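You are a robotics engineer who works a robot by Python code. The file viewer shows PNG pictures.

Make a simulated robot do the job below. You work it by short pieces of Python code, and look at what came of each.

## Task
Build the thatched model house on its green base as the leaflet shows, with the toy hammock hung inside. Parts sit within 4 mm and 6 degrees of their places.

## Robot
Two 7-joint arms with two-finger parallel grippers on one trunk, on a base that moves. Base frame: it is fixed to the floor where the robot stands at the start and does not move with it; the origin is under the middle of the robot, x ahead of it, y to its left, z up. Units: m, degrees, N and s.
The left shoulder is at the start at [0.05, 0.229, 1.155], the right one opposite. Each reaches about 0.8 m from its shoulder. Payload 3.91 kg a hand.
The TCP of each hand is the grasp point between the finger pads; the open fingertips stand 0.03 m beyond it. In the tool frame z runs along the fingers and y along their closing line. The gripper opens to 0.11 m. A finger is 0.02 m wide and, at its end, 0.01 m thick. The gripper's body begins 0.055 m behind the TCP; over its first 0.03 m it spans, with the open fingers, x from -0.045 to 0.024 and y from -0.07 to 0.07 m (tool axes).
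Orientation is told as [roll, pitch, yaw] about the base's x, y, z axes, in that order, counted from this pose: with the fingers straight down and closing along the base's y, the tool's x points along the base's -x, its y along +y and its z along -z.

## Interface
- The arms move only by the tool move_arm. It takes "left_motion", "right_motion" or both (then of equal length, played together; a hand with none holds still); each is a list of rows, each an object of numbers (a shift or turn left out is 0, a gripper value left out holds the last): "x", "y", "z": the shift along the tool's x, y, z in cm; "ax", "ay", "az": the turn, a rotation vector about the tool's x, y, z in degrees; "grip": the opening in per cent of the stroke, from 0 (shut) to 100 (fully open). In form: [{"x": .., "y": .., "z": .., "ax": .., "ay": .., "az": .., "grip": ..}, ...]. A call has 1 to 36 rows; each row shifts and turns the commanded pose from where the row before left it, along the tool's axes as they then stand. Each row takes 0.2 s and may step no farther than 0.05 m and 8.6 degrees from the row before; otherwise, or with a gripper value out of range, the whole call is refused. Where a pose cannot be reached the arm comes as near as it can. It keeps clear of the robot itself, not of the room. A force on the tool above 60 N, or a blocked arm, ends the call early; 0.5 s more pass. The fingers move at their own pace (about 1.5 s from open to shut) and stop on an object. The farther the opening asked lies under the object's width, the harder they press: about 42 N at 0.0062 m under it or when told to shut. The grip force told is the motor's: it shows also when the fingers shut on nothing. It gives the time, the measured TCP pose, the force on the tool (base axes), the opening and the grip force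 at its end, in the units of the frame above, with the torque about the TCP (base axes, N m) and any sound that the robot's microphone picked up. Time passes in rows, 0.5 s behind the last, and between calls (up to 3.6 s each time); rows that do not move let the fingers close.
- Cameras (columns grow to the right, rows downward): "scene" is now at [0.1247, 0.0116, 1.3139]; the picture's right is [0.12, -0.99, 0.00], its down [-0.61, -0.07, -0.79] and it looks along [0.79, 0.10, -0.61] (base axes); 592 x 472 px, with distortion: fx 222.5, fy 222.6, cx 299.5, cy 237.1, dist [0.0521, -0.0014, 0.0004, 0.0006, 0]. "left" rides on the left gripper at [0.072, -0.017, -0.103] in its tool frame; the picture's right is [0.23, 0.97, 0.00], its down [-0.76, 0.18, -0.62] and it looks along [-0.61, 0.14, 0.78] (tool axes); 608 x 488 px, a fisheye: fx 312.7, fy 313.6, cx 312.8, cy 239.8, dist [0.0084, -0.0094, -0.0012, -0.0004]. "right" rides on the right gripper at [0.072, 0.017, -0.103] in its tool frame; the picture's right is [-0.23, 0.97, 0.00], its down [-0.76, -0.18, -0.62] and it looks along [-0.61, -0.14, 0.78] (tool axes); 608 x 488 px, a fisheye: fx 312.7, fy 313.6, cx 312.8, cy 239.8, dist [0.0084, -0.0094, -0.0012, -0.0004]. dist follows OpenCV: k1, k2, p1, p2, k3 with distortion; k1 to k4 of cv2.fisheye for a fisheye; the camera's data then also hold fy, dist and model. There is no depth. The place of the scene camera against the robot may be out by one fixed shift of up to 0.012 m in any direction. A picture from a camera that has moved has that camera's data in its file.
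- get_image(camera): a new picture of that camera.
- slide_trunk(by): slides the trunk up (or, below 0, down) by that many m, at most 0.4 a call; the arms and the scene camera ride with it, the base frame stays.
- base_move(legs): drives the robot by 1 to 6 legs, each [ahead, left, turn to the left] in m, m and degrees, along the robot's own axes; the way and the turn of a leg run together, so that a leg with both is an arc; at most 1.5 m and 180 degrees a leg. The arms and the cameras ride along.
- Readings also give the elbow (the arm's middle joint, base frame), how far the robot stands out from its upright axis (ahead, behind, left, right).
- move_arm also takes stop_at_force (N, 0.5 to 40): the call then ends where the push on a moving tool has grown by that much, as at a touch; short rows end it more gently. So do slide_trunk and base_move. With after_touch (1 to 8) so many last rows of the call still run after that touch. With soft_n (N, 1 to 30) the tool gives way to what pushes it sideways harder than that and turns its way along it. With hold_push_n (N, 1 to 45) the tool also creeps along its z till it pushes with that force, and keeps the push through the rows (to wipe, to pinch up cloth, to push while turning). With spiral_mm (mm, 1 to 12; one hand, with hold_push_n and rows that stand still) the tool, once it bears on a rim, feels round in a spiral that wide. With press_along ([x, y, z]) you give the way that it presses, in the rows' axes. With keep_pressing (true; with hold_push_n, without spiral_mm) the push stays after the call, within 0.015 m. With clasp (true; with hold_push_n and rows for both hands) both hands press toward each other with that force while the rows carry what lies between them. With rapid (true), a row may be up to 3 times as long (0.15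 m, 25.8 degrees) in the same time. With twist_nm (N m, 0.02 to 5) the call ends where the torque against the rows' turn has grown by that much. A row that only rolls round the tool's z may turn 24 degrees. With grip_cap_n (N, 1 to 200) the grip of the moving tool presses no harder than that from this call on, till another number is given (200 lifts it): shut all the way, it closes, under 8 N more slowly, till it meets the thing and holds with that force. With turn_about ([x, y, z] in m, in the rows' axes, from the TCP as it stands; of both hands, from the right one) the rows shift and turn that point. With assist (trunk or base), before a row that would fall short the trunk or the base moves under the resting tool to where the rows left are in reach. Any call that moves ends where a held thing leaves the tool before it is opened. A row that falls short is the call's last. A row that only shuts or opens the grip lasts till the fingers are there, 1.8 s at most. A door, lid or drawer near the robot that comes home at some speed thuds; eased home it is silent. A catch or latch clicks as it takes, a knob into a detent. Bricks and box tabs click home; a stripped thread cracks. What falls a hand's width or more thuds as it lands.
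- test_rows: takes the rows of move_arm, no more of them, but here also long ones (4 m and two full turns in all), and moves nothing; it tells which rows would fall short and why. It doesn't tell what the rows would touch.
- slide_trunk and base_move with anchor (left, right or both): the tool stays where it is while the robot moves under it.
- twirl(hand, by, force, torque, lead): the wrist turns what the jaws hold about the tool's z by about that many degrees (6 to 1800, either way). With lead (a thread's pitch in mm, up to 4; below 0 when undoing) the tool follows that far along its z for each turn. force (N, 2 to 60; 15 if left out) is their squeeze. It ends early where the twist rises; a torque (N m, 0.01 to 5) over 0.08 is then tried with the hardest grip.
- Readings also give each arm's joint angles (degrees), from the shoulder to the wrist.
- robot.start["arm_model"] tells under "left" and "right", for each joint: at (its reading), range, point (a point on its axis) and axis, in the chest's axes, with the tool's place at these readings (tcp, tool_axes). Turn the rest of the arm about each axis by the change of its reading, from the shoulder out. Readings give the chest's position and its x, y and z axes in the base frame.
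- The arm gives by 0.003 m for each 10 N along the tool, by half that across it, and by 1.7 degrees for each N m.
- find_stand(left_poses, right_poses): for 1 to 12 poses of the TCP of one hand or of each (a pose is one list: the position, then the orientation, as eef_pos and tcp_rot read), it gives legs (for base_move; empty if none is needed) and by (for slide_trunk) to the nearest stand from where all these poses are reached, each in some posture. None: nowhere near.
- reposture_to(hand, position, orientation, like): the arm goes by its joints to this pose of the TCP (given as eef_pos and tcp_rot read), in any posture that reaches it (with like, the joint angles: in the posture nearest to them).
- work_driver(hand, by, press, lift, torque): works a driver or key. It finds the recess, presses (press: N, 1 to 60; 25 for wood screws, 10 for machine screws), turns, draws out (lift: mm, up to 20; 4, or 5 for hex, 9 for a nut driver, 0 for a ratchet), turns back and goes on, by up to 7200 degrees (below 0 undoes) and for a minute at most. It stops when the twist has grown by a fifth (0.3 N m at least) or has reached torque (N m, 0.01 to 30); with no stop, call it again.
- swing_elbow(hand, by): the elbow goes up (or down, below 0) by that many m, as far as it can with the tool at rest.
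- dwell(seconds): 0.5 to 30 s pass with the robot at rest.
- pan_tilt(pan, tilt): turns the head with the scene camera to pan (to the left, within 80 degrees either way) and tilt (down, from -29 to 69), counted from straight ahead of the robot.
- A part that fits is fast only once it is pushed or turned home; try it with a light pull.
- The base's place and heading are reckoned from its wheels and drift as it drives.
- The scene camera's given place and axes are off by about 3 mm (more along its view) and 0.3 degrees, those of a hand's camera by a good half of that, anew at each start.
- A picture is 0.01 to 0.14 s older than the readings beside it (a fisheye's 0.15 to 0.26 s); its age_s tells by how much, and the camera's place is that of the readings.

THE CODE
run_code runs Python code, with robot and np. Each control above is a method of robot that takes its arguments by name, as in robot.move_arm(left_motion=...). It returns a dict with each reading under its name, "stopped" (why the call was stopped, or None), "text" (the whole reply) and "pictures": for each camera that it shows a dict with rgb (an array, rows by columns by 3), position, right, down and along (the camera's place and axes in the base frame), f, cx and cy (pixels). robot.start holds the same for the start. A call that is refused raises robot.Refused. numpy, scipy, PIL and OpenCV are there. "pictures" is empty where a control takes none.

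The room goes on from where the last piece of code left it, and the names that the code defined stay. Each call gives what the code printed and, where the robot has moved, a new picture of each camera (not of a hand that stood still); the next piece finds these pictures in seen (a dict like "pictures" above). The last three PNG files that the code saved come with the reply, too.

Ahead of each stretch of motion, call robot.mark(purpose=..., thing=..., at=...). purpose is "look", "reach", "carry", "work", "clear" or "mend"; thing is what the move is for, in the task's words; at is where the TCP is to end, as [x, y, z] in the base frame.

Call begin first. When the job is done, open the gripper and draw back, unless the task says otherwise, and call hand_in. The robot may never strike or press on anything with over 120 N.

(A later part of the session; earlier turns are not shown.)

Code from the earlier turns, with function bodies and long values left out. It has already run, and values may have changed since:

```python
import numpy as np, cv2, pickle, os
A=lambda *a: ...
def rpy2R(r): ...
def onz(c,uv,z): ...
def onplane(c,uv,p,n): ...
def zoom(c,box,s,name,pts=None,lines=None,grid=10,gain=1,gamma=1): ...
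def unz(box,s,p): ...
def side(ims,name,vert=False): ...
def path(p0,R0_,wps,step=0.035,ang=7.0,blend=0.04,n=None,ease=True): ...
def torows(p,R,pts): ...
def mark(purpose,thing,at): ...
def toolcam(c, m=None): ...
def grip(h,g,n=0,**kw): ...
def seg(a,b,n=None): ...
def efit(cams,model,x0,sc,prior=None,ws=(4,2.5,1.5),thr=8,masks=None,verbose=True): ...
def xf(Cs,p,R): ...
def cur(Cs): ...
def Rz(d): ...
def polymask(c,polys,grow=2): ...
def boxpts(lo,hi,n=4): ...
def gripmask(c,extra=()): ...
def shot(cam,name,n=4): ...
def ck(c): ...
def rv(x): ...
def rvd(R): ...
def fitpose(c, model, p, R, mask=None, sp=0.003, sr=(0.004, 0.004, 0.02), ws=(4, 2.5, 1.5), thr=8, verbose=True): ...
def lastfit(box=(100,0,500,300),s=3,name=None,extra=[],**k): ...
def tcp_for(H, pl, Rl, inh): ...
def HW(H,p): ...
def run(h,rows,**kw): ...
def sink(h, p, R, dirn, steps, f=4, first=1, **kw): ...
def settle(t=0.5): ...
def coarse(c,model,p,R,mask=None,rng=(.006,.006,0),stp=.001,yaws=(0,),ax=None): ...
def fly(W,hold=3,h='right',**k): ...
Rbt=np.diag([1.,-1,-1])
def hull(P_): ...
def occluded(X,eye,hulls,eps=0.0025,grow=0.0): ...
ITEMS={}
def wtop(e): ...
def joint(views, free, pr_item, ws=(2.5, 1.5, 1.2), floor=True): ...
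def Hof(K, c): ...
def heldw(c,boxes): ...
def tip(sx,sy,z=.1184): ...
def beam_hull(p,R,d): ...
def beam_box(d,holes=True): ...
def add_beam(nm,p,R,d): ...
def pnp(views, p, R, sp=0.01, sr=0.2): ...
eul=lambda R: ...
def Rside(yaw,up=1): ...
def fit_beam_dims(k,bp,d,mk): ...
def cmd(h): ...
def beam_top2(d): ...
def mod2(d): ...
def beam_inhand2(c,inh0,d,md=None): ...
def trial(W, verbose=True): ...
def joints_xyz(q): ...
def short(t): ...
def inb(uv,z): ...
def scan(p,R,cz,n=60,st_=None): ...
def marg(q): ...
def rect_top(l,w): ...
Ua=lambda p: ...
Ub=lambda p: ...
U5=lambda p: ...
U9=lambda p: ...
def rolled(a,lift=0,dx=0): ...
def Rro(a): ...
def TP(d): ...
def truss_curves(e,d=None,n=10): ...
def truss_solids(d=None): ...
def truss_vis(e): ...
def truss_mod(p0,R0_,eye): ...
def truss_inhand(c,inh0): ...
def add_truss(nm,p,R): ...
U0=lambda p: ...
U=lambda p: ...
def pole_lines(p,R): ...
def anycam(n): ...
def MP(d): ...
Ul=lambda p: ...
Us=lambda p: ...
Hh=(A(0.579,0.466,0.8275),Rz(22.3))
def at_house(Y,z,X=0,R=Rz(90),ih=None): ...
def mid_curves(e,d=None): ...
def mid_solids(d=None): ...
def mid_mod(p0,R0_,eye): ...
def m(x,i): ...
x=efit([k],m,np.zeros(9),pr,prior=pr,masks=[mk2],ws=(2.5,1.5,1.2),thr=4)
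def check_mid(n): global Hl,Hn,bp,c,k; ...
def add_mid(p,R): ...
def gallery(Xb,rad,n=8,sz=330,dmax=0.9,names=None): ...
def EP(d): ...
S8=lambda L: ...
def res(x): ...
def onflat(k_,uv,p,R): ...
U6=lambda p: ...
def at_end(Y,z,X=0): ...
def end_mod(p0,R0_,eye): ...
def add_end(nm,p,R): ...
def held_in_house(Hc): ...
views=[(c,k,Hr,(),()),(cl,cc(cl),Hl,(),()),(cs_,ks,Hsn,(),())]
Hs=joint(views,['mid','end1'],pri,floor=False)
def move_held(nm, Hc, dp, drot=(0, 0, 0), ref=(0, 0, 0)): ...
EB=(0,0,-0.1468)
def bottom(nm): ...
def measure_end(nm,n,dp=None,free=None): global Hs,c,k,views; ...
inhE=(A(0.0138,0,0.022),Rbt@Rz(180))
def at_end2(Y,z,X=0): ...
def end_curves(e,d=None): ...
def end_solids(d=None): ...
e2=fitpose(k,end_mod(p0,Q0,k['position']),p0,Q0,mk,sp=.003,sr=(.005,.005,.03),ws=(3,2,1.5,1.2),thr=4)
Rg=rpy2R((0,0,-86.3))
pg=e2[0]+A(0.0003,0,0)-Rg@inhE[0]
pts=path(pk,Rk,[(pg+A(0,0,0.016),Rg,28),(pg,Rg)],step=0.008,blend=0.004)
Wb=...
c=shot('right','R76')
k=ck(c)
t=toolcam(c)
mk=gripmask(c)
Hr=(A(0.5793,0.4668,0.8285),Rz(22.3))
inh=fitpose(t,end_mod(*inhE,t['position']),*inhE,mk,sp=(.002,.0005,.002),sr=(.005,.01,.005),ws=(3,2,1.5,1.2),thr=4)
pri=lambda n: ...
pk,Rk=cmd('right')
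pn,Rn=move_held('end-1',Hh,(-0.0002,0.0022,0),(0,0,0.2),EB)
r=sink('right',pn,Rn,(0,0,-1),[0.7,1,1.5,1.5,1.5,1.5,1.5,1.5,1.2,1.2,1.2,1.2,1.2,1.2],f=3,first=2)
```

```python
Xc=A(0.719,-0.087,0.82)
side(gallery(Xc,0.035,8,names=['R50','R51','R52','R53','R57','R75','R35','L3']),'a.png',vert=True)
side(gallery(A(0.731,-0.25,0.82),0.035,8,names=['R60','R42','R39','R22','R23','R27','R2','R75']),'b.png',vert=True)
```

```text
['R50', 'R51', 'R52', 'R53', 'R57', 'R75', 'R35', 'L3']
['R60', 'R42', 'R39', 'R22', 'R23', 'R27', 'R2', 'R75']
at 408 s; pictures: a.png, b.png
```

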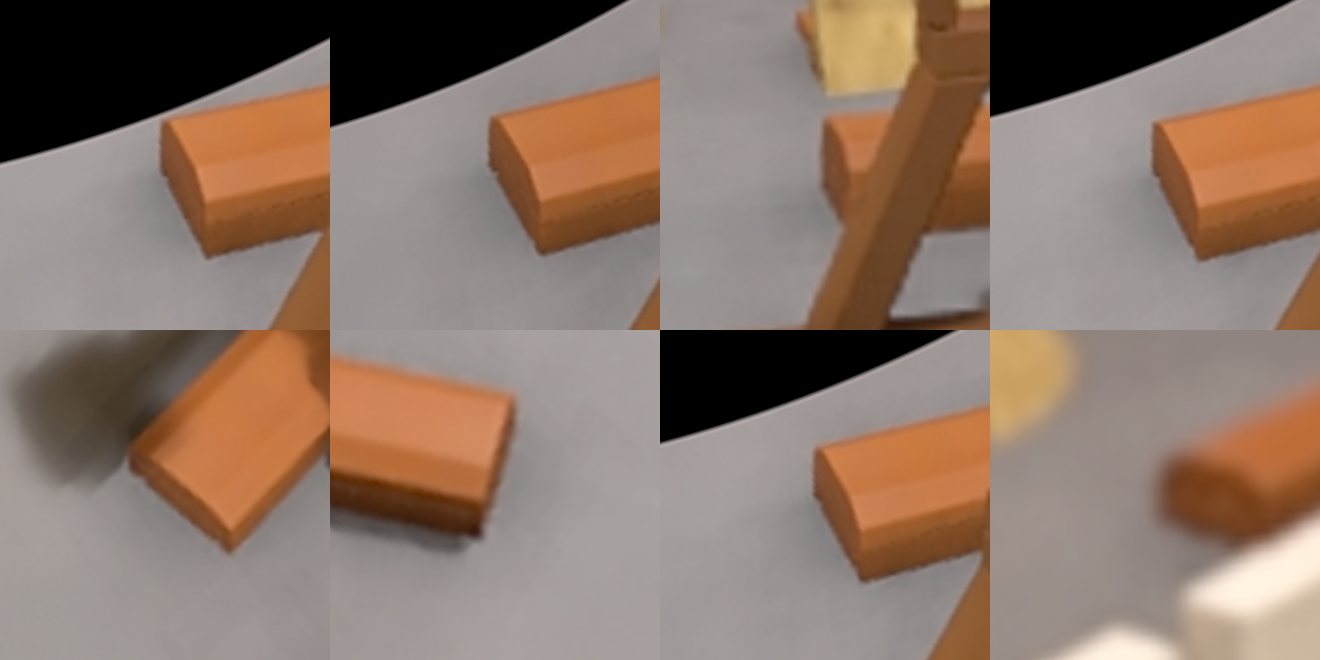

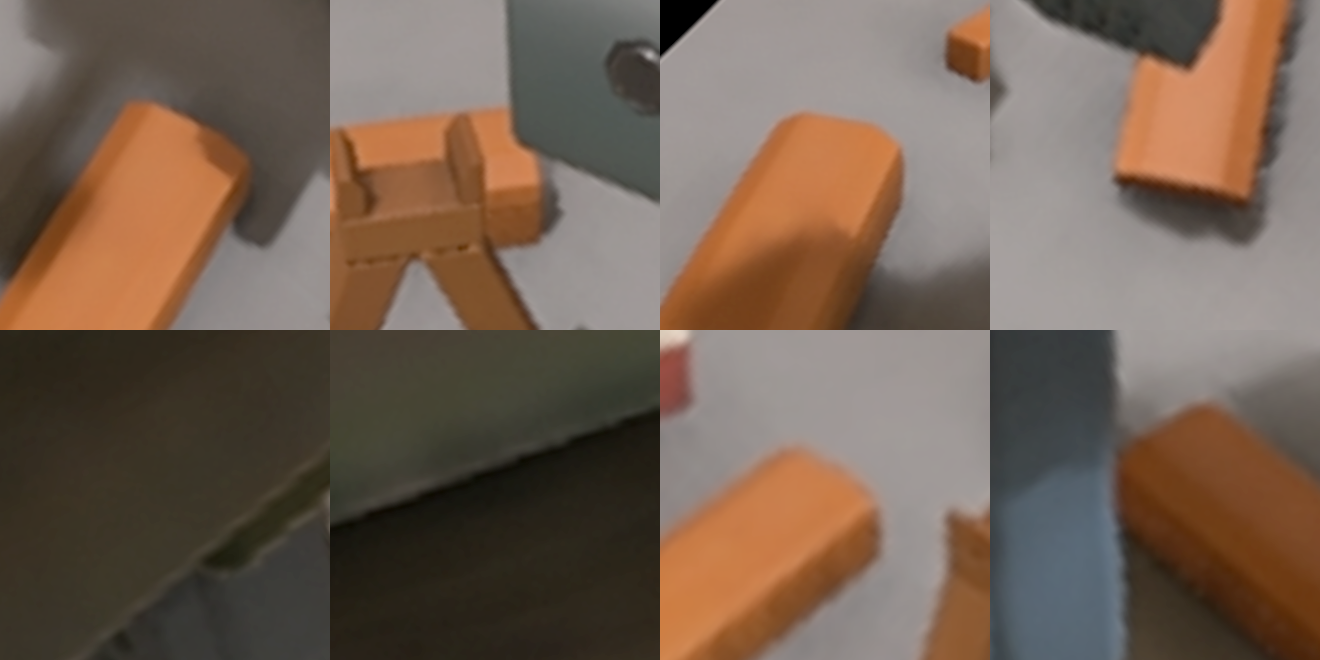

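```python
def cap_solid(d):
    l,w,tw,cz,h=d; return A([(s*l,t*y,z) for s in(-1,1) for t in(-1,1) for y,z in((tw,0),(w,-cz),(w,-h))])
def cap_curves(d):
    l,w,tw,cz,h=d; C=[]
    for t in(-1,1): C+=[seg((-l*.97,t*y,z),(l*.97,t*y,z),50) for y,z in((tw,0),(w,-cz),(w,-h))]
    for s in(-1,1):
        P_=[(-w,-h),(-w,-cz),(-tw,0),(tw,0),(w,-cz),(w,-h),(-w,-h)]
        for a,b in zip(P_[:-1],P_[1:]): n=max(4,int(np.hypot(a[0]-b[0],a[1]-b[1])/0.0015)); C.append(seg((s*l,)+a,(s*l,)+b,n+2)[1:-1])
    return C
def cap_ok(d,e):
    E=[hull(cap_solid(d))]; return [~occluded(C,e,E,eps=0.0004,grow=-0.0002) for C in cap_curves(d)]
def cap_sel(d,ok): return [C[o] for C,o in zip(cap_curves(d),ok) if o.sum()>=3]
k51=anycam('R51'); U1=lambda p: unz((450,50),6.5,p); zm=0.810
b1,b2_=onz(k51,U1((650,445)),zm),onz(k51,U1((855,440)),zm); n_=Rz(95)@A(1,0,0)
for nm,p in dict(b1=(650,445),b2=(855,440),sh=(748,500),top=(820,513),top2=(935,505)).items(): print(nm,((onplane(k51,U1(p),(b1+b2_)/2,n_)-(b1+b2_)/2)@Rz(95)*1000).round(1))
print((b1+b2_)/2)
CD=A(0.083,0.014,0.0075,0.004,0.017); cp=(A(0.7215,-0.169,0.827),Rz(95.2))
names=['R51','R53','R57','R60','R75','R39']; ks_=[anycam(n) for n in names]; ps=[]; mks=[]
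for n,k_ in zip(names,ks_):
    mk_=gripmask(PICS[n]); 
    if n in('R51','R53','R39'): mk_=mk_|polymask(k_,[s@Rz(94.2).T+p for p in (A(0.646,-0.1033,0.818),A(0.655,-0.226,0.818)) for s in truss_solids()],4)
    ok=cap_ok(CD,cp[1].T@(k_['position']-cp[0])); C_=cap_sel(CD,ok)
    p_,Q_=coarse(k_,lambda p,R,e: xf(C_,p,R),*cp,mk_,rng=(.007,.007,.005),yaws=(-1,0,1)); ps.append((p_,Q_,ok)); mks.append(mk_)
def m(x,i): q=x[5+6*i:11+6*i]; return xf(cap_sel(CD+x[:5],ps[i][2]),ps[i][0]+q[:3],rv(q[3:])@ps[i][1])
pr=np.r_[[.003,.001,.002,.002,.002],[.002,.002,.0015,.004,.004,.01]*6]
x=efit(ks_,m,np.zeros(41),pr,prior=pr,masks=mks,ws=(3,2,1.5,1.2),thr=4); print((CD+x[:5])*1000,efit.sd[:5]*1000)
for i,n in enumerate(names): q=x[5+6*i:11+6*i]; print(n,(ps[i][0]+q[:3]).round(4),eul(rv(q[3:])@ps[i][1]))
side([zoom(ks_[0],(520,100,608,300),4,None,lines=m(x,0),grid=0),zoom(ks_[2],(370,85,450,285),4,None,lines=m(x,2),grid=0),zoom(ks_[3],(360,0,440,200),4,None,lines=m(x,3),grid=0),zoom(ks_[4],(130,100,230,300),4,None,lines=m(x,4),grid=0)],'a.png')
```

```text
b1 [ 0.  14.6 -0.5]
b2 [  0.  -14.5   0.5]
sh [ 0.  13.7 14. ]
top [-0.   7.3 17.8]
top2 [ -0.  -10.2  17.3]
[ 0.7151 -0.09    0.81  ]
  coarse [-3. -2.  5.] 0 2.63
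  coarse [ 3. -4. -2.] 0 2.58
  coarse [ 2. -3. -1.] -1 2.14
  coarse [ 2. -6.  3.] -1 2.56
  coarse [-5. -2.  4.] -1 3.17
  coarse [ 3. -6.  0.] -1 2.7
Traceback (most recent call last):
  File "code177", line 26, in <module>
    x=efit(ks_,m,np.zeros(41),pr,prior=pr,masks=mks,ws=(3,2,1.5,1.2),thr=4); print((CD+x[:5])*1000,efit.sd[:5]*1000)
  File "code177", line 24, in m
    def m(x,i): q=x[5+6*i:11+6*i]; return xf(cap_sel(CD+x[:5],ps[i][2]),ps[i][0]+q[:3],rv(q[3:])@ps[i][1])
                                             ~~~~~~~^^^^^^^^^^^^^^^^^^^
  File "code177", line 12, in cap_sel
    def cap_sel(d,ok): return [C[o] for C,o in zip(cap_curves(d),ok) if o.sum()>=3]
                               ~^^^
IndexError: boolean index did not match indexed array along axis 0; size of axis is 4 but size of corresponding boolean axis is 5
at 408 s; pictures: none, as the robot has not moved
```

```python
def cap_curves(d):
    l,w,tw,cz,h=d; C=[]
    for t in(-1,1): C+=[seg((-l*.97,t*y,z),(l*.97,t*y,z),50) for y,z in((tw,0),(w,-cz),(w,-h))]
    for s in(-1,1):
        P_=[(-w,-h),(-w,-cz),(-tw,0),(tw,0),(w,-cz),(w,-h),(-w,-h)]
        for a,b,n in zip(P_[:-1],P_[1:],(7,5,10,5,7,16)): C.append(seg((s*l,)+a,(s*l,)+b,n+2)[1:-1])
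    return C
CD=A(0.083,0.0142,0.008,0.004,0.018); cp=(A(0.7225,-0.173,0.829),Rz(94.5)); ps=[]
for n,k_,mk_ in zip(names,ks_,mks):
    ok=cap_ok(CD,cp[1].T@(k_['position']-cp[0])); C_=cap_sel(CD,ok)
    p_,Q_=coarse(k_,lambda p,R,e: xf(C_,p,R),*cp,mk_,rng=(.005,.005,.004),yaws=(-.5,0,.5)); ps.append((p_,Q_,ok))
x=efit(ks_,m,np.zeros(41),pr,prior=pr,masks=mks,ws=(3,2,1.5,1.2),thr=4); print((CD+x[:5])*1000,efit.sd[:5]*1000)
for i,n in enumerate(names): q=x[5+6*i:11+6*i]; print(n,(ps[i][0]+q[:3]).round(4),eul(rv(q[3:])@ps[i][1]))
side([zoom(ks_[0],(520,100,608,300),4,None,lines=m(x,0),grid=0),zoom(ks_[2],(370,85,450,285),4,None,lines=m(x,2),grid=0),zoom(ks_[3],(360,0,440,200),4,None,lines=m(x,3),grid=0),zoom(ks_[4],(130,100,230,300),4,None,lines=m(x,4),grid=0)],'a.png')
```

```text
coarse [-5.  2.  4.] 0.5 2.77
  coarse [-4.  1.  1.] 0 2.68
  coarse [ 1.  1. -3.] -0.5 2.13
  coarse [ 1. -2.  1.] -0.5 2.64
  coarse [-5.  2.  3.] -0.5 3.33
  coarse [ 3. -5. -4.] 0 2.85
efit n [146, 136, 92, 86, 171, 122] med|r| [0.13, 0.14, 0.17, 0.13, 0.1, 0.11] inl [145, 134, 91, 84, 171, 117]
[82.8224 14.1302  8.353   4.5408 20.5399] [0.3831 0.0489 0.0577 0.0849 0.1747]
R51 [ 0.7195 -0.1715  0.8312] [94.4  0.1  0.1]
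R53 [ 0.7202 -0.1722  0.8289] [94.4  0.1  0. ]
R57 [ 0.7235 -0.1719  0.8271] [94.4  0.  -0.1]
R60 [ 0.7238 -0.1743  0.8303] [94.1  0.  -0. ]
R75 [ 0.7173 -0.1709  0.8327] [93.7  0.1 -0.2]
R39 [ 0.725  -0.1763  0.8263] [94.6  0.1  0.2]
at 408 s; pictures: a.png
```

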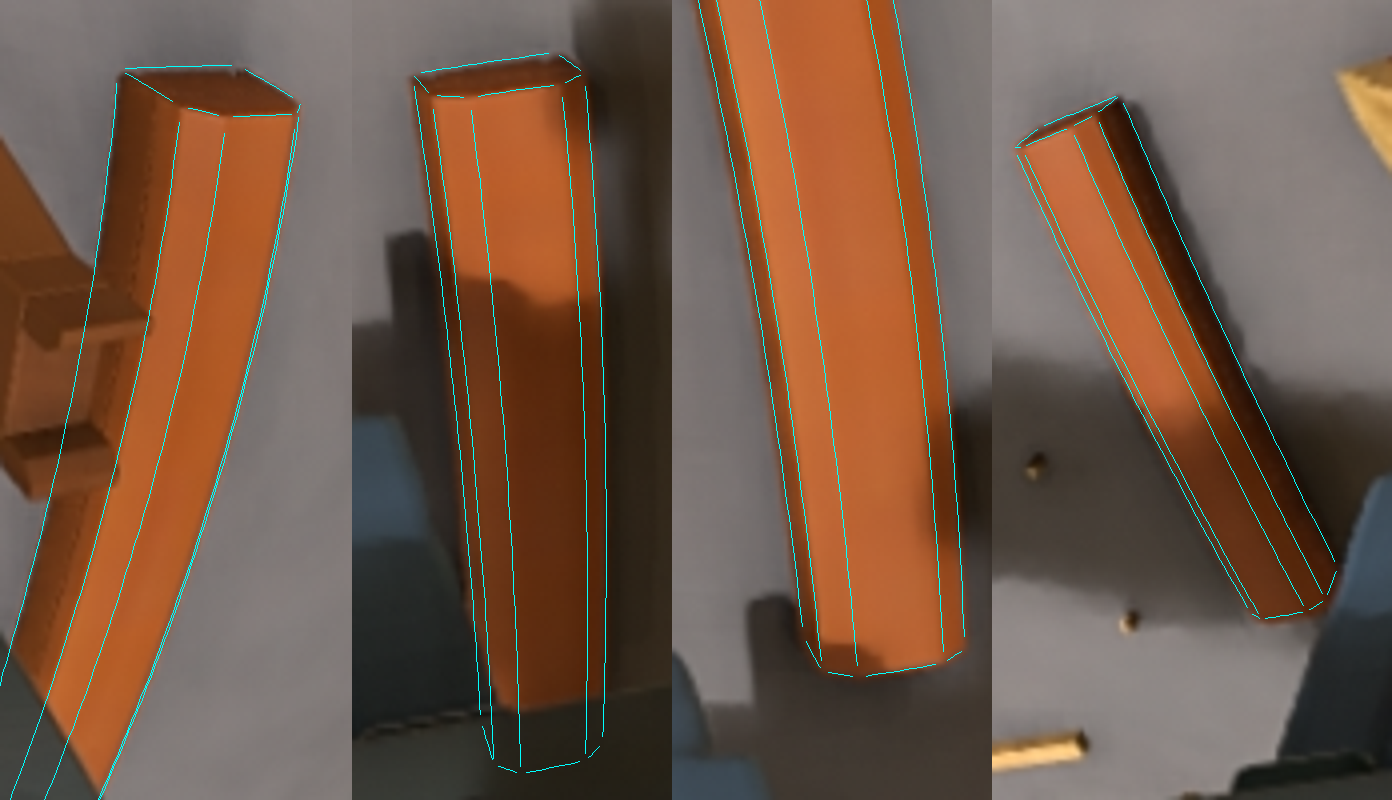

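```python
CD=CD+x[:5]
pk,Rk=cmd('right')
cp=(A(0.7225,-0.1725,0.832),Rz(94.3)); Rg=rpy2R((0,0,-85.7)); pg=cp[0]+A(0,0,0.019)
mark('clear','end thatch',pk+A(0,0,.04))
grip('right',27,1)
mark('reach','ridge cap',pg)
r=fly([(pk+A(0,0,.04),Rk),(A(0.68,0.12,1.06),rpy2R((0,0,-78)),46),(pg+A(-0.004,0.02,.10),Rg),(pg+A(0,0,.052),Rg)],blend=0.022)
c=shot('right','R79'); k=ck(c); mk=gripmask(c)
def cap_mod(p0,R0_,eye,d=None):
    d=CD if d is None else d; C=cap_sel(d,cap_ok(d,R0_.T@(eye-p0))); return lambda p,R,e: xf(C,p,R)
p0,Q0=coarse(k,cap_mod(*cp,k['position']),*cp,mk,rng=(.006,.006,.005),yaws=(-1,0,1))
ok=cap_ok(CD,Q0.T@(k['position']-p0))
def m(x,i): d=CD.copy(); d[0]+=x[6]; d[4]+=x[7]; return xf(cap_sel(d,ok),p0+x[:3],rv(x[3:6])@Q0)
pr=A(.003,.003,.003,.004,.004,.02,.002,.002); x=efit([k],m,np.zeros(8),pr,prior=pr,masks=[mk],ws=(3,2,1.5,1.2),thr=4); print(x*1000,efit.sd*1000)
cp=(p0+x[:3],rv(x[3:6])@Q0); print(cp[0],eul(cp[1]))
fitpose.cam=k; fitpose.curves=m(x,0); lastfit((220,10,400,290),4,'a.png',gamma=.8)
cs_=shot('scene','S79'); zoom(cs_,(135,205,295,335),7,'b.png',grid=20)
```

```text
r t408.7 cmd [0.6078 0.3997 1.0546] [  0.   -0.1 -67.9] dev [ 0.3 -2.5 -4.4] [0.4 0.2 0.3] F [0.5, 0.2, -0.2] T [-0.01, -0.01, 0.02] op 0.0301 gf 0.1 q [88, 39, -90, 91, -92, 88, -17]  
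r t413.0 cmd [ 0.7225 -0.1725  0.903 ] [  0.    0.  -85.7] dev [ 2.  -1.8 -7.9] [0.3 0.1 0.2] F [-1.0, 0.6, -1.2] T [0.03, 0.0, -0.01] op 0.0511 gf 0.1 q [80, 104, -119, 78, -77, 53, -81]  
  coarse [-2.  1.  2.] 0 4.04
efit n [127] med|r| [0.07] inl [125]
[-0.4967 -1.6967 -3.3898 -0.6064  2.3845 -6.2098  2.0998 -1.5739] [0.0633 0.2935 0.5019 3.751  3.7177 0.9688 0.3042 1.9222]
[ 0.72   -0.1732  0.8306] [93.9  0.   0.1]
at 413 s; pictures: scene, right, a.png, b.png
```

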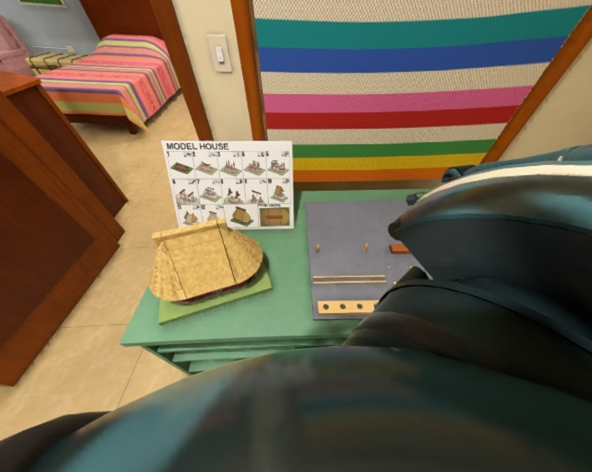

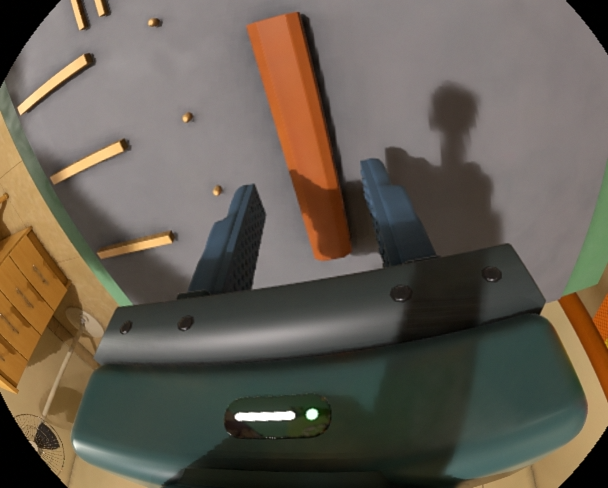

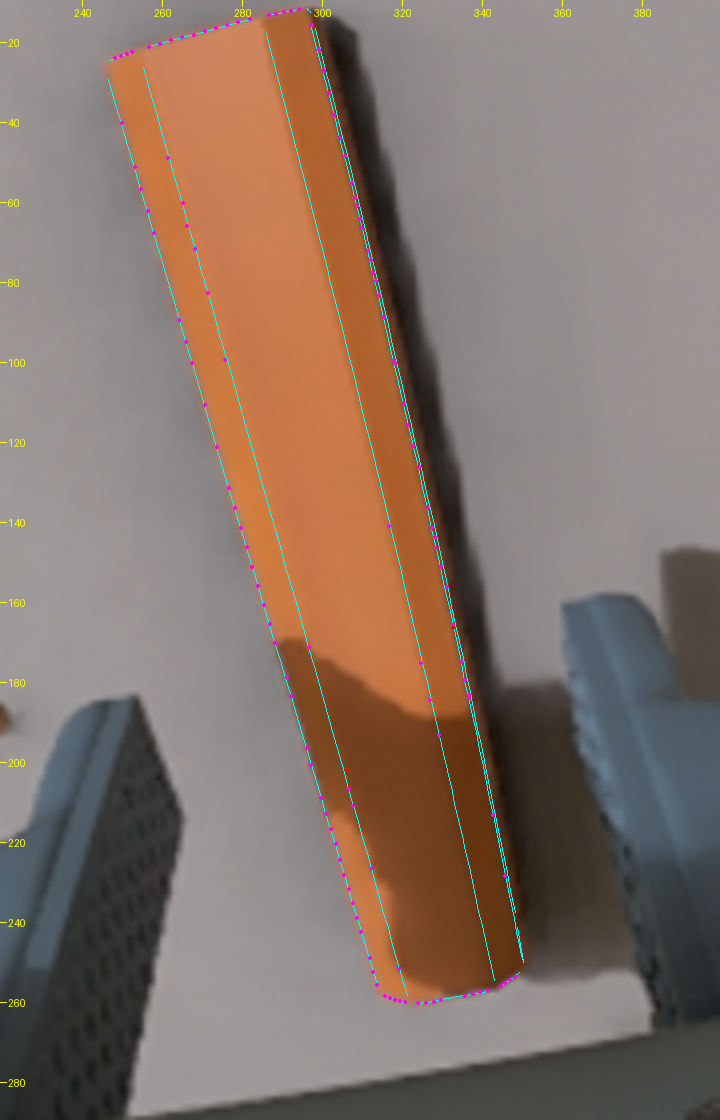

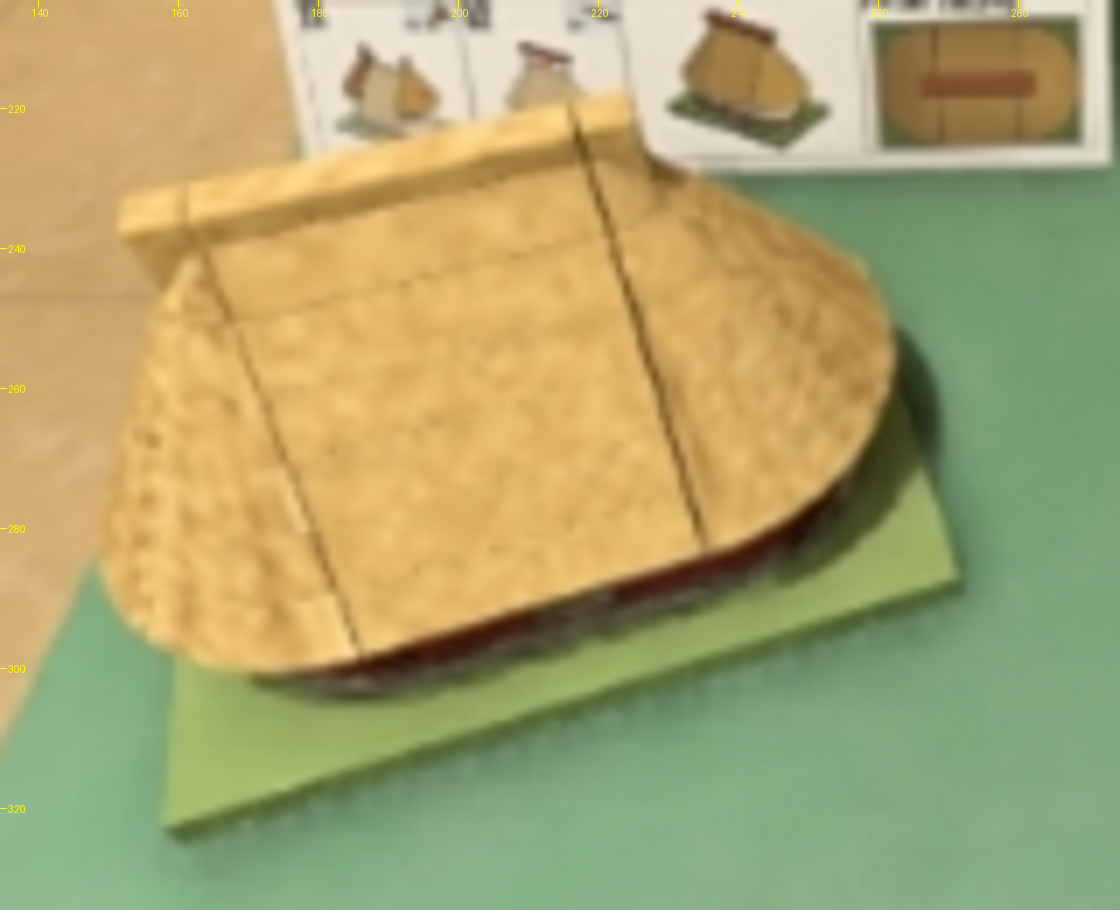

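```python
CD=A(0.0843,0.01403,0.0083,0.0045,0.0195); cp=(cp[0]+A(0,0.0005,0.0012),cp[1])
Rg=rpy2R((0,0,-86.1)); inh0=(A(-0.008,0,0.019),Rbt); pg=cp[0]-Rg@inh0[0]
pk,Rk=cmd('right')
pts=path(pk,Rk,[(pg+A(0,0,0.022),Rg,38),(pg,Rg)],step=0.009,blend=0.004)
r=run('right',torows(pk,Rk,pts),stop_at_force=4); assert not r['stopped']
r=grip('right',0,0,grip_cap_n=28); assert 0.024<r['right_opening']<0.031
Hh=(A(0.5793,0.4672,0.829),Rz(22.3))
def at_cap(Y,z): return tcp_for(Hh,(0.0005,Y,z),Rz(90),inh0)
mark('carry','ridge cap',at_cap(0,0.212)[0])
pk,Rk=cmd('right')
r=fly([(pk+A(0,0.004,.07),Rk),(A(0.69,0.12,1.08),rpy2R((0,0,-77))),at_cap(-0.12,0.262),at_cap(0,0.256),at_cap(0,0.234)],blend=0.025,step=0.04)
c=shot('right','R80'); k=ck(c); pk,Rk=cmd('right'); t=toolcam(c); mk=gripmask(c)
inh=fitpose(t,cap_mod(*inh0,t['position']),*inh0,mk,sp=(.002,.0004,.002),sr=(.004,.006,.004),ws=(3,2,1.5,1.2),thr=4); print((inh[0]*1000).round(2),rvd(inh[1]@Rbt.T).round(2))
lastfit((170,0,460,290),3.6,'a.png')
```

```text
r t415.7 cmd [ 0.7195 -0.1647  0.8508] [  0.    0.  -86.1] dev [ 1.7 -2.2 -7.3] [0.2 0.  0.1] F [-0.7, -0.7, 0.7] T [-0.01, -0.01, 0.02] op 0.0423 gf 0.1 q [77, 96, -129, 73, -67, 42, -84]  
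r t416.8 cmd [ 0.7195 -0.1647  0.8508] [  0.    0.  -86.1] dev [ 1.7 -2.3 -7.3] [0.2 0.  0.1] F [0.3, -0.4, 0.1] T [0.01, 0.01, 0.01] op 0.0291 gf 24.6 q [77, 96, -129, 73, -67, 42, -84]  
r t421.6 cmd [0.5767 0.4748 1.082 ] [  0.    0.  -67.7] dev [-0.1 -2.8 -5.6] [ 0.6 -0.1  0.1] F [0.4, -0.6, -0.1] T [0.0, 0.02, 0.02] op 0.0291 gf 25.3 q [87, 25, -84, 78, -94, 94, -15]  
efit n [67] med|r| [0.09] inl [65]
  shift mm [ 0.84 -0.36 -0.54] turn [-0.    0.11  0.11] sd [0.05 0.09 0.39] [0.23 0.27 0.07]
[-7.16 -0.36 18.46] [-0.    0.11  0.11]
at 422 s; pictures: scene, right, a.png
```

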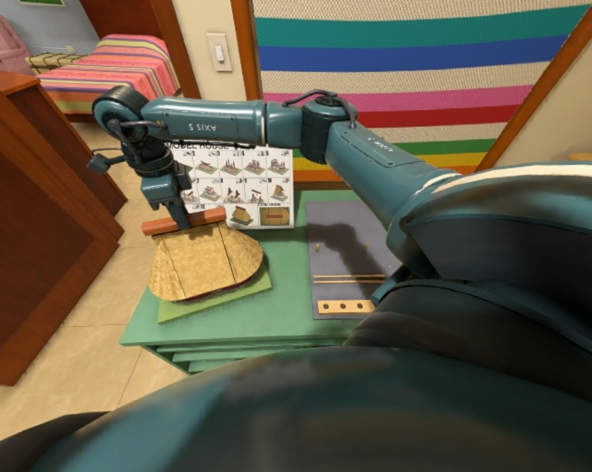

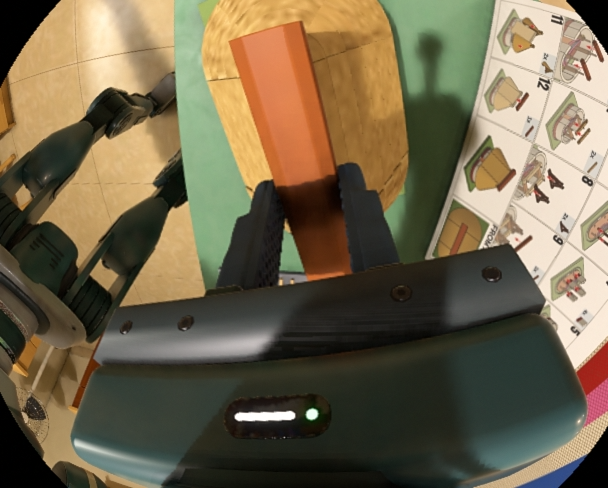

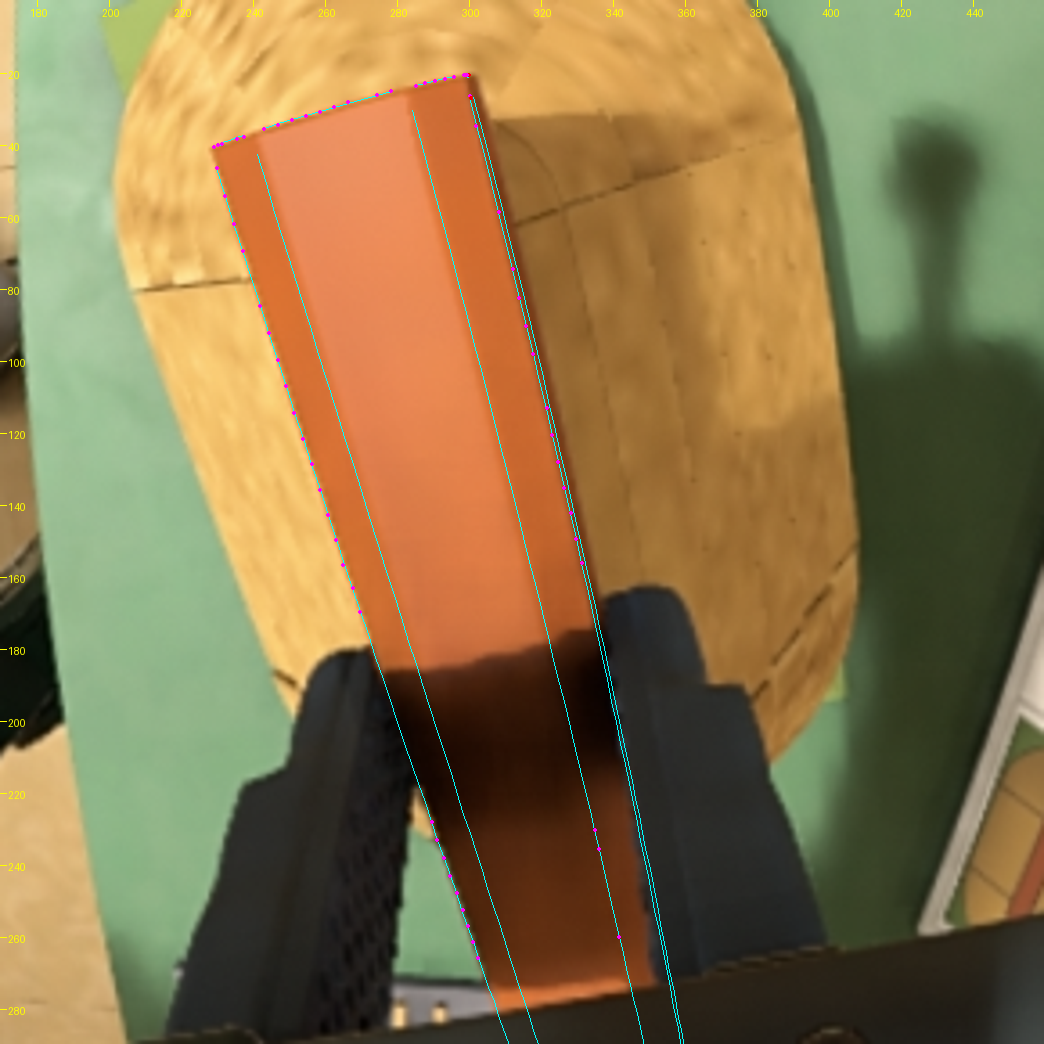

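```python
def cap_curves(d):
    l,w,tw,cz,h=d[:5]; wb=w+0.0008; C=[]
    for t in(-1,1): C+=[seg((-l*.97,t*y,z),(l*.97,t*y,z),50) for y,z in((tw,0),(w,-cz),(wb,-h))]
    for s in(-1,1):
        P_=[(-wb,-h),(-w,-cz),(-tw,0),(tw,0),(w,-cz),(wb,-h),(-wb,-h)]
        for a,b,n in zip(P_[:-1],P_[1:],(7,5,10,5,7,16)): C.append(seg((s*l,)+a,(s*l,)+b,n+2)[1:-1])
    return C
def cap_solid(d):
    l,w,tw,cz,h=d[:5]; return A([(s*l,t*y,z) for s in(-1,1) for t in(-1,1) for y,z in((tw,0),(w,-cz),(w+.0008,-h))])
def cap_f(e):
    ok=cap_ok(CD,e); return [C[o] for i,(C,o) in enumerate(zip(cap_curves(CD),ok)) if o.sum()>=3]
ITEMS['cap']=dict(p=None,R=None,f=cap_f,s=[cap_solid(CD)])
ITEMS['mid']['p'][:]=(0.0007,0.0002,0.2035)
Hs[0]=Hh; EB=(0,0,-CD[4])
pri=lambda n: A(.003,.003,.003,.004,.006,.006)
def finger_hull():
    pk,Rk=cmd('right'); return boxpts((-.012,-.04,-.06),(.012,.04,.031))@Rk.T+pk
measure_end('cap','80b',free=['cap'])
for i,(f,box,s_) in ((0,('a',(170,0,460,290),3.6)),(1,('b',(235,130,365,215),9)),(2,('c',(130,190,250,260),10))): zoom(views[i][1],box,s_,f+'.png',lines=cur(joint.curves[i]),grid=20)
```

```text
efit n [257, 342, 550] med|r| [0.16, 0.16, 0.16] inl [245, 332, 539]
  cap [  1.   -2.5 233.9] +- [0.3 0.2 0.2] [-0.  -0.6 89.9]
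  R80b [0.5777 0.467  0.8301] [-0.75  0.05 22.29]
  L80b [0.5794 0.4653 0.8256] [-0.24 -0.08 22.36]
  S80b [0.5764 0.4698 0.8279] [-0.56  0.06 21.54]
efit n [250, 339, 562] med|r| [0.14, 0.14, 0.16] inl [240, 333, 549]
  cap [  0.7  -2.9 233.8] +- [0.3 0.2 0.2] [-0.2 -0.9 89.9]
  R80b [0.5777 0.4668 0.8301] [-0.89  0.08 22.33]
  L80b [0.5793 0.4654 0.8257] [-0.26 -0.02 22.37]
  S80b [0.5761 0.4696 0.8279] [-0.65  0.2  21.57]
bottom [  1.   -2.7 214.3] [89.9 -0.4 -0.7] | by hand cam [  0.8  -2.6 213.9] [89.9 -1.  -0.3] F [0.4, -0.6, -0.1]
at 422 s; pictures: a.png, b.png, c.png
```

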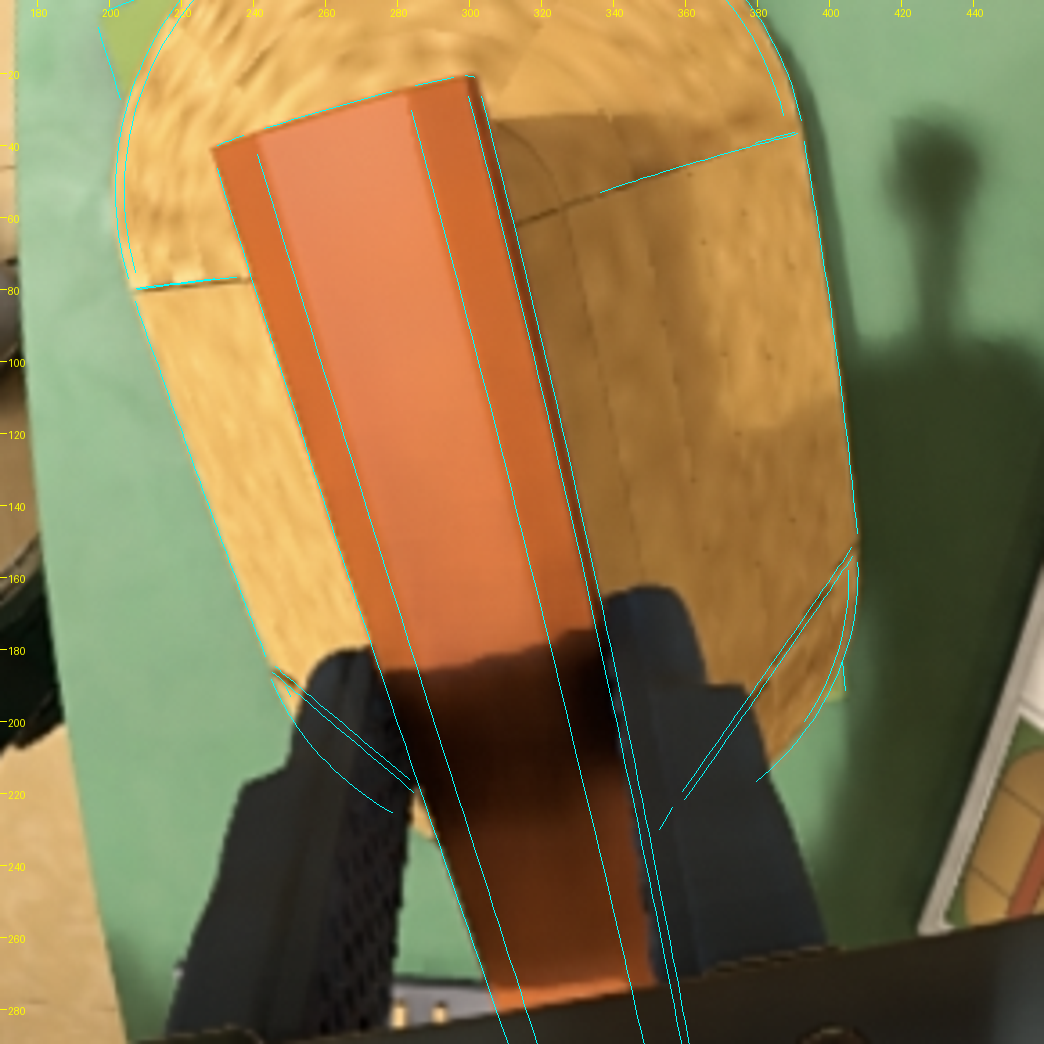

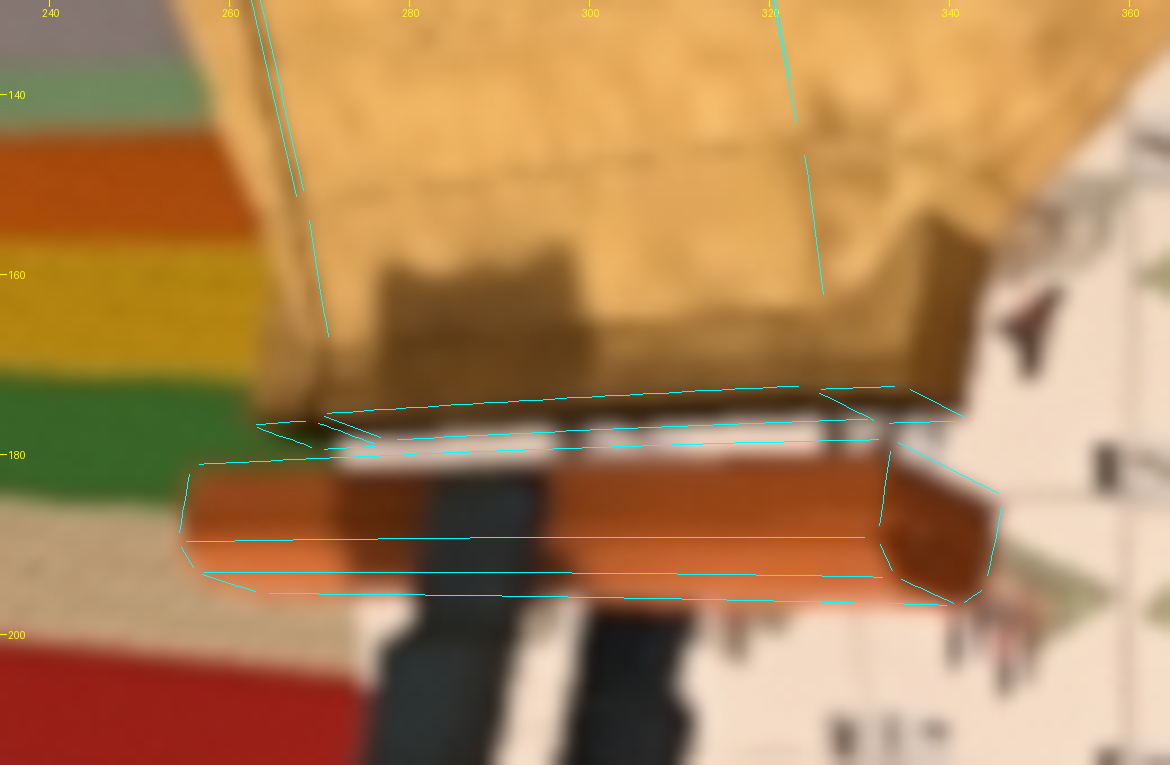

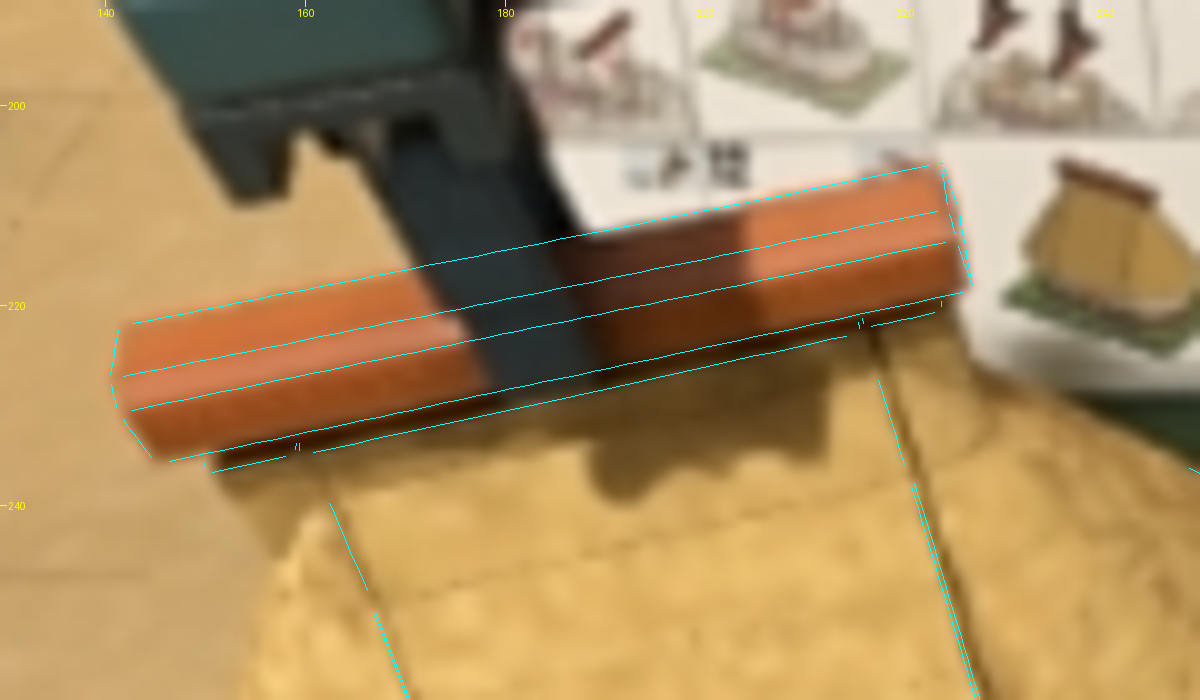

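```python
import inspect
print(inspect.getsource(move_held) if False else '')
print(cmd('right'))
print(Hh)
print(held_in_house(Hh))
print(CD, EB, inh)
```

```text
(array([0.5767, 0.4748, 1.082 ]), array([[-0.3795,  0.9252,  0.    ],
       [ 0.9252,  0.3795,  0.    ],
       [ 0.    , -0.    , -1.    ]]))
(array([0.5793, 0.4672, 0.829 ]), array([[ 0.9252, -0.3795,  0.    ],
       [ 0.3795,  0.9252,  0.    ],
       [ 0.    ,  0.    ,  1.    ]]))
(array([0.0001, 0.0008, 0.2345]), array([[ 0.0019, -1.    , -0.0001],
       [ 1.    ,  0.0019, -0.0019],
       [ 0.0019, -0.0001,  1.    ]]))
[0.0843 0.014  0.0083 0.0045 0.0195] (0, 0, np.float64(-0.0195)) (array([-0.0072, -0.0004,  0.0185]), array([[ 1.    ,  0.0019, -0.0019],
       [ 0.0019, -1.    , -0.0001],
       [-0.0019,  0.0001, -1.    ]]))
at 422 s; pictures: none, as the robot has not moved
```

```python
import inspect
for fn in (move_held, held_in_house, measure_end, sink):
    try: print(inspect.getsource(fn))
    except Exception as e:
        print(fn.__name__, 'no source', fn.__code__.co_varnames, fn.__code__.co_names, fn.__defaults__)
print(ITEMS['cap'])
```

```text
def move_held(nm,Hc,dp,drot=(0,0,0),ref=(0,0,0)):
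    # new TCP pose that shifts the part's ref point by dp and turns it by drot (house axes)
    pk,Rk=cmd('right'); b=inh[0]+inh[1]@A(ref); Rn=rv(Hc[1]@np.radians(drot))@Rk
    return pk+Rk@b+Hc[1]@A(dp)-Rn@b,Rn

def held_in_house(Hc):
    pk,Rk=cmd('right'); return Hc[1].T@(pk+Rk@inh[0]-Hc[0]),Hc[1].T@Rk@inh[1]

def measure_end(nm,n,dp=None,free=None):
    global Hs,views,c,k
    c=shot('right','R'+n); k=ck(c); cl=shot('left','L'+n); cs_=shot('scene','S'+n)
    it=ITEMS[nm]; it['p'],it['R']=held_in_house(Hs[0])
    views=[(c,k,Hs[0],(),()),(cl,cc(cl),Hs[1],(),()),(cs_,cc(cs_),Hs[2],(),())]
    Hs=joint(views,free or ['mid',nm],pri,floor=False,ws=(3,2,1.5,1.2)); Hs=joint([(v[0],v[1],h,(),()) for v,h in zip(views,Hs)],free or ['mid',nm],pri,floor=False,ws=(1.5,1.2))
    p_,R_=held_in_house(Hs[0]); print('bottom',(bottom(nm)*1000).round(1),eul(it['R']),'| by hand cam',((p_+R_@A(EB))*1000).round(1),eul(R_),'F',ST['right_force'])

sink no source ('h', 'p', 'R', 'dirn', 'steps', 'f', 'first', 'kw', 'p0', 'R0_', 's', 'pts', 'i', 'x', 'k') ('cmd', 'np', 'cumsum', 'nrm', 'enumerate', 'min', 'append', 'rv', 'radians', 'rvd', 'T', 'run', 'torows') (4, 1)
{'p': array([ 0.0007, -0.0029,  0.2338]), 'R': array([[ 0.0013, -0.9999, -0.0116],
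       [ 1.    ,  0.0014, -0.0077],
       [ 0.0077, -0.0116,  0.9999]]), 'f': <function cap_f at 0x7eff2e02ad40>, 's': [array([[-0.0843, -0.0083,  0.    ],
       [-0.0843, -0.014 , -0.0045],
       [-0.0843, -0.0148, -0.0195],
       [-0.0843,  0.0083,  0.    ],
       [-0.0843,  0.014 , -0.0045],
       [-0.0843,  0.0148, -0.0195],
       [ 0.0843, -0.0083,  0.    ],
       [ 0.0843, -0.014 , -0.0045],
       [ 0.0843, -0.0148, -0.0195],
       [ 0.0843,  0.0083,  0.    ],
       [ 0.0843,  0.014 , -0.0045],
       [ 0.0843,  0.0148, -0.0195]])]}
at 422 s; pictures: none, as the robot has not moved
```

```python
measure_end('cap','81',free=['cap'])
print(ITEMS['cap']['p'], Hs)
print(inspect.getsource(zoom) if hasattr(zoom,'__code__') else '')
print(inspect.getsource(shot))
```

```text
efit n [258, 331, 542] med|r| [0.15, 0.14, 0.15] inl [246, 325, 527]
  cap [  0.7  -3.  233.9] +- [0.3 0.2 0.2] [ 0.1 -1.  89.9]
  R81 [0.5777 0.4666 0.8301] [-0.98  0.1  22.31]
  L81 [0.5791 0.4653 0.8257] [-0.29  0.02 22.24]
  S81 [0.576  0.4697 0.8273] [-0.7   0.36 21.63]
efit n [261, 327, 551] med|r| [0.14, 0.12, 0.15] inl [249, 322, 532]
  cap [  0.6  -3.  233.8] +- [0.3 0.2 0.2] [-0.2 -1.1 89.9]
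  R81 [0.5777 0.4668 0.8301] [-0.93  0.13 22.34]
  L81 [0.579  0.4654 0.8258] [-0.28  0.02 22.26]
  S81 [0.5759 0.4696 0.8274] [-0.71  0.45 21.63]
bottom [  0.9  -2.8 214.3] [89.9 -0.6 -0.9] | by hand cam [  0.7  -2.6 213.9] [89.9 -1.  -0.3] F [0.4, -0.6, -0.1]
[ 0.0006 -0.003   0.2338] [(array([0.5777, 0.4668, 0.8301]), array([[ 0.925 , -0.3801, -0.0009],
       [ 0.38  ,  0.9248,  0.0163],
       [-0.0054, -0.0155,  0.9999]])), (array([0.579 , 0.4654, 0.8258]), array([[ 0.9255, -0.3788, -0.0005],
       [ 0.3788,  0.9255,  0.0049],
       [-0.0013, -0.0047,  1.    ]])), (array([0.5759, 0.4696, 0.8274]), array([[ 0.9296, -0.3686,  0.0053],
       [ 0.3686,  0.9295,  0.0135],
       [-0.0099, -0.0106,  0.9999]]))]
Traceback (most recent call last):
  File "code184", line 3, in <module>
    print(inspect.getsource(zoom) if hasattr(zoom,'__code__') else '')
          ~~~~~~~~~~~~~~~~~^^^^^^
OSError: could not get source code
at 422 s; pictures: none, as the robot has not moved
```

```python
pn,Rn=move_held('cap',Hh,(-0.0003,+0.0025,0),(-0.4,0,0.1),EB)
print(pn,eul(Rn))
mark('carry','ridge cap',pn+A((0,0,-0.021)))
r=sink('right',pn,Rn,(0,0,-1),[2,2,2,1,0,0,0],f=3,first=2)
print(cmd('right')[0])
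measure_end('cap','82',free=['cap'])
```

```text
[0.5754 0.4772 1.0819] [ 112.4    0.4 -180. ]
r t423.2 cmd [0.5754 0.4772 1.0749] [ -0.   -0.4 -67.6] dev [ 0.8 -3.2 -4.3] [0.3 0.2 0.4] F [1.0, -0.1, -0.3] T [0.04, 0.02, -0.01] op 0.0291 gf 25.2 q [87, 24, -84, 77, -94, 94, -15]  
[0.5754 0.4772 1.0749]
efit n [247, 328, 504] med|r| [0.15, 0.12, 0.15] inl [237, 326, 494]
  cap [  1.   -0.1 227.8] +- [0.3 0.2 0.2] [ 0.1 -0.5 90.3]
  R82 [0.5787 0.467  0.8292] [-0.84 -0.31 21.96]
  L82 [0.5788 0.4655 0.8261] [-0.29 -0.06 22.3 ]
  S82 [0.5761 0.4698 0.8272] [-0.73  0.25 21.72]
efit n [251, 336, 527] med|r| [0.13, 0.12, 0.15] inl [241, 332, 517]
  cap [  1.1  -0.2 227.8] +- [0.3 0.2 0.2] [ 0.1 -0.5 90.3]
  R82 [0.5787 0.4671 0.8291] [-0.83 -0.34 21.99]
  L82 [0.5788 0.4655 0.826 ] [-0.27 -0.06 22.32]
  S82 [0.5762 0.4698 0.8273] [-0.73  0.2  21.71]
bottom [  1.2  -0.  208.3] [90.3 -0.4 -0.2] | by hand cam [  1.1   0.1 207.9] [90.3 -0.6  0.2] F [1.0, -0.1, -0.3]
at 423 s; pictures: scene, right
```

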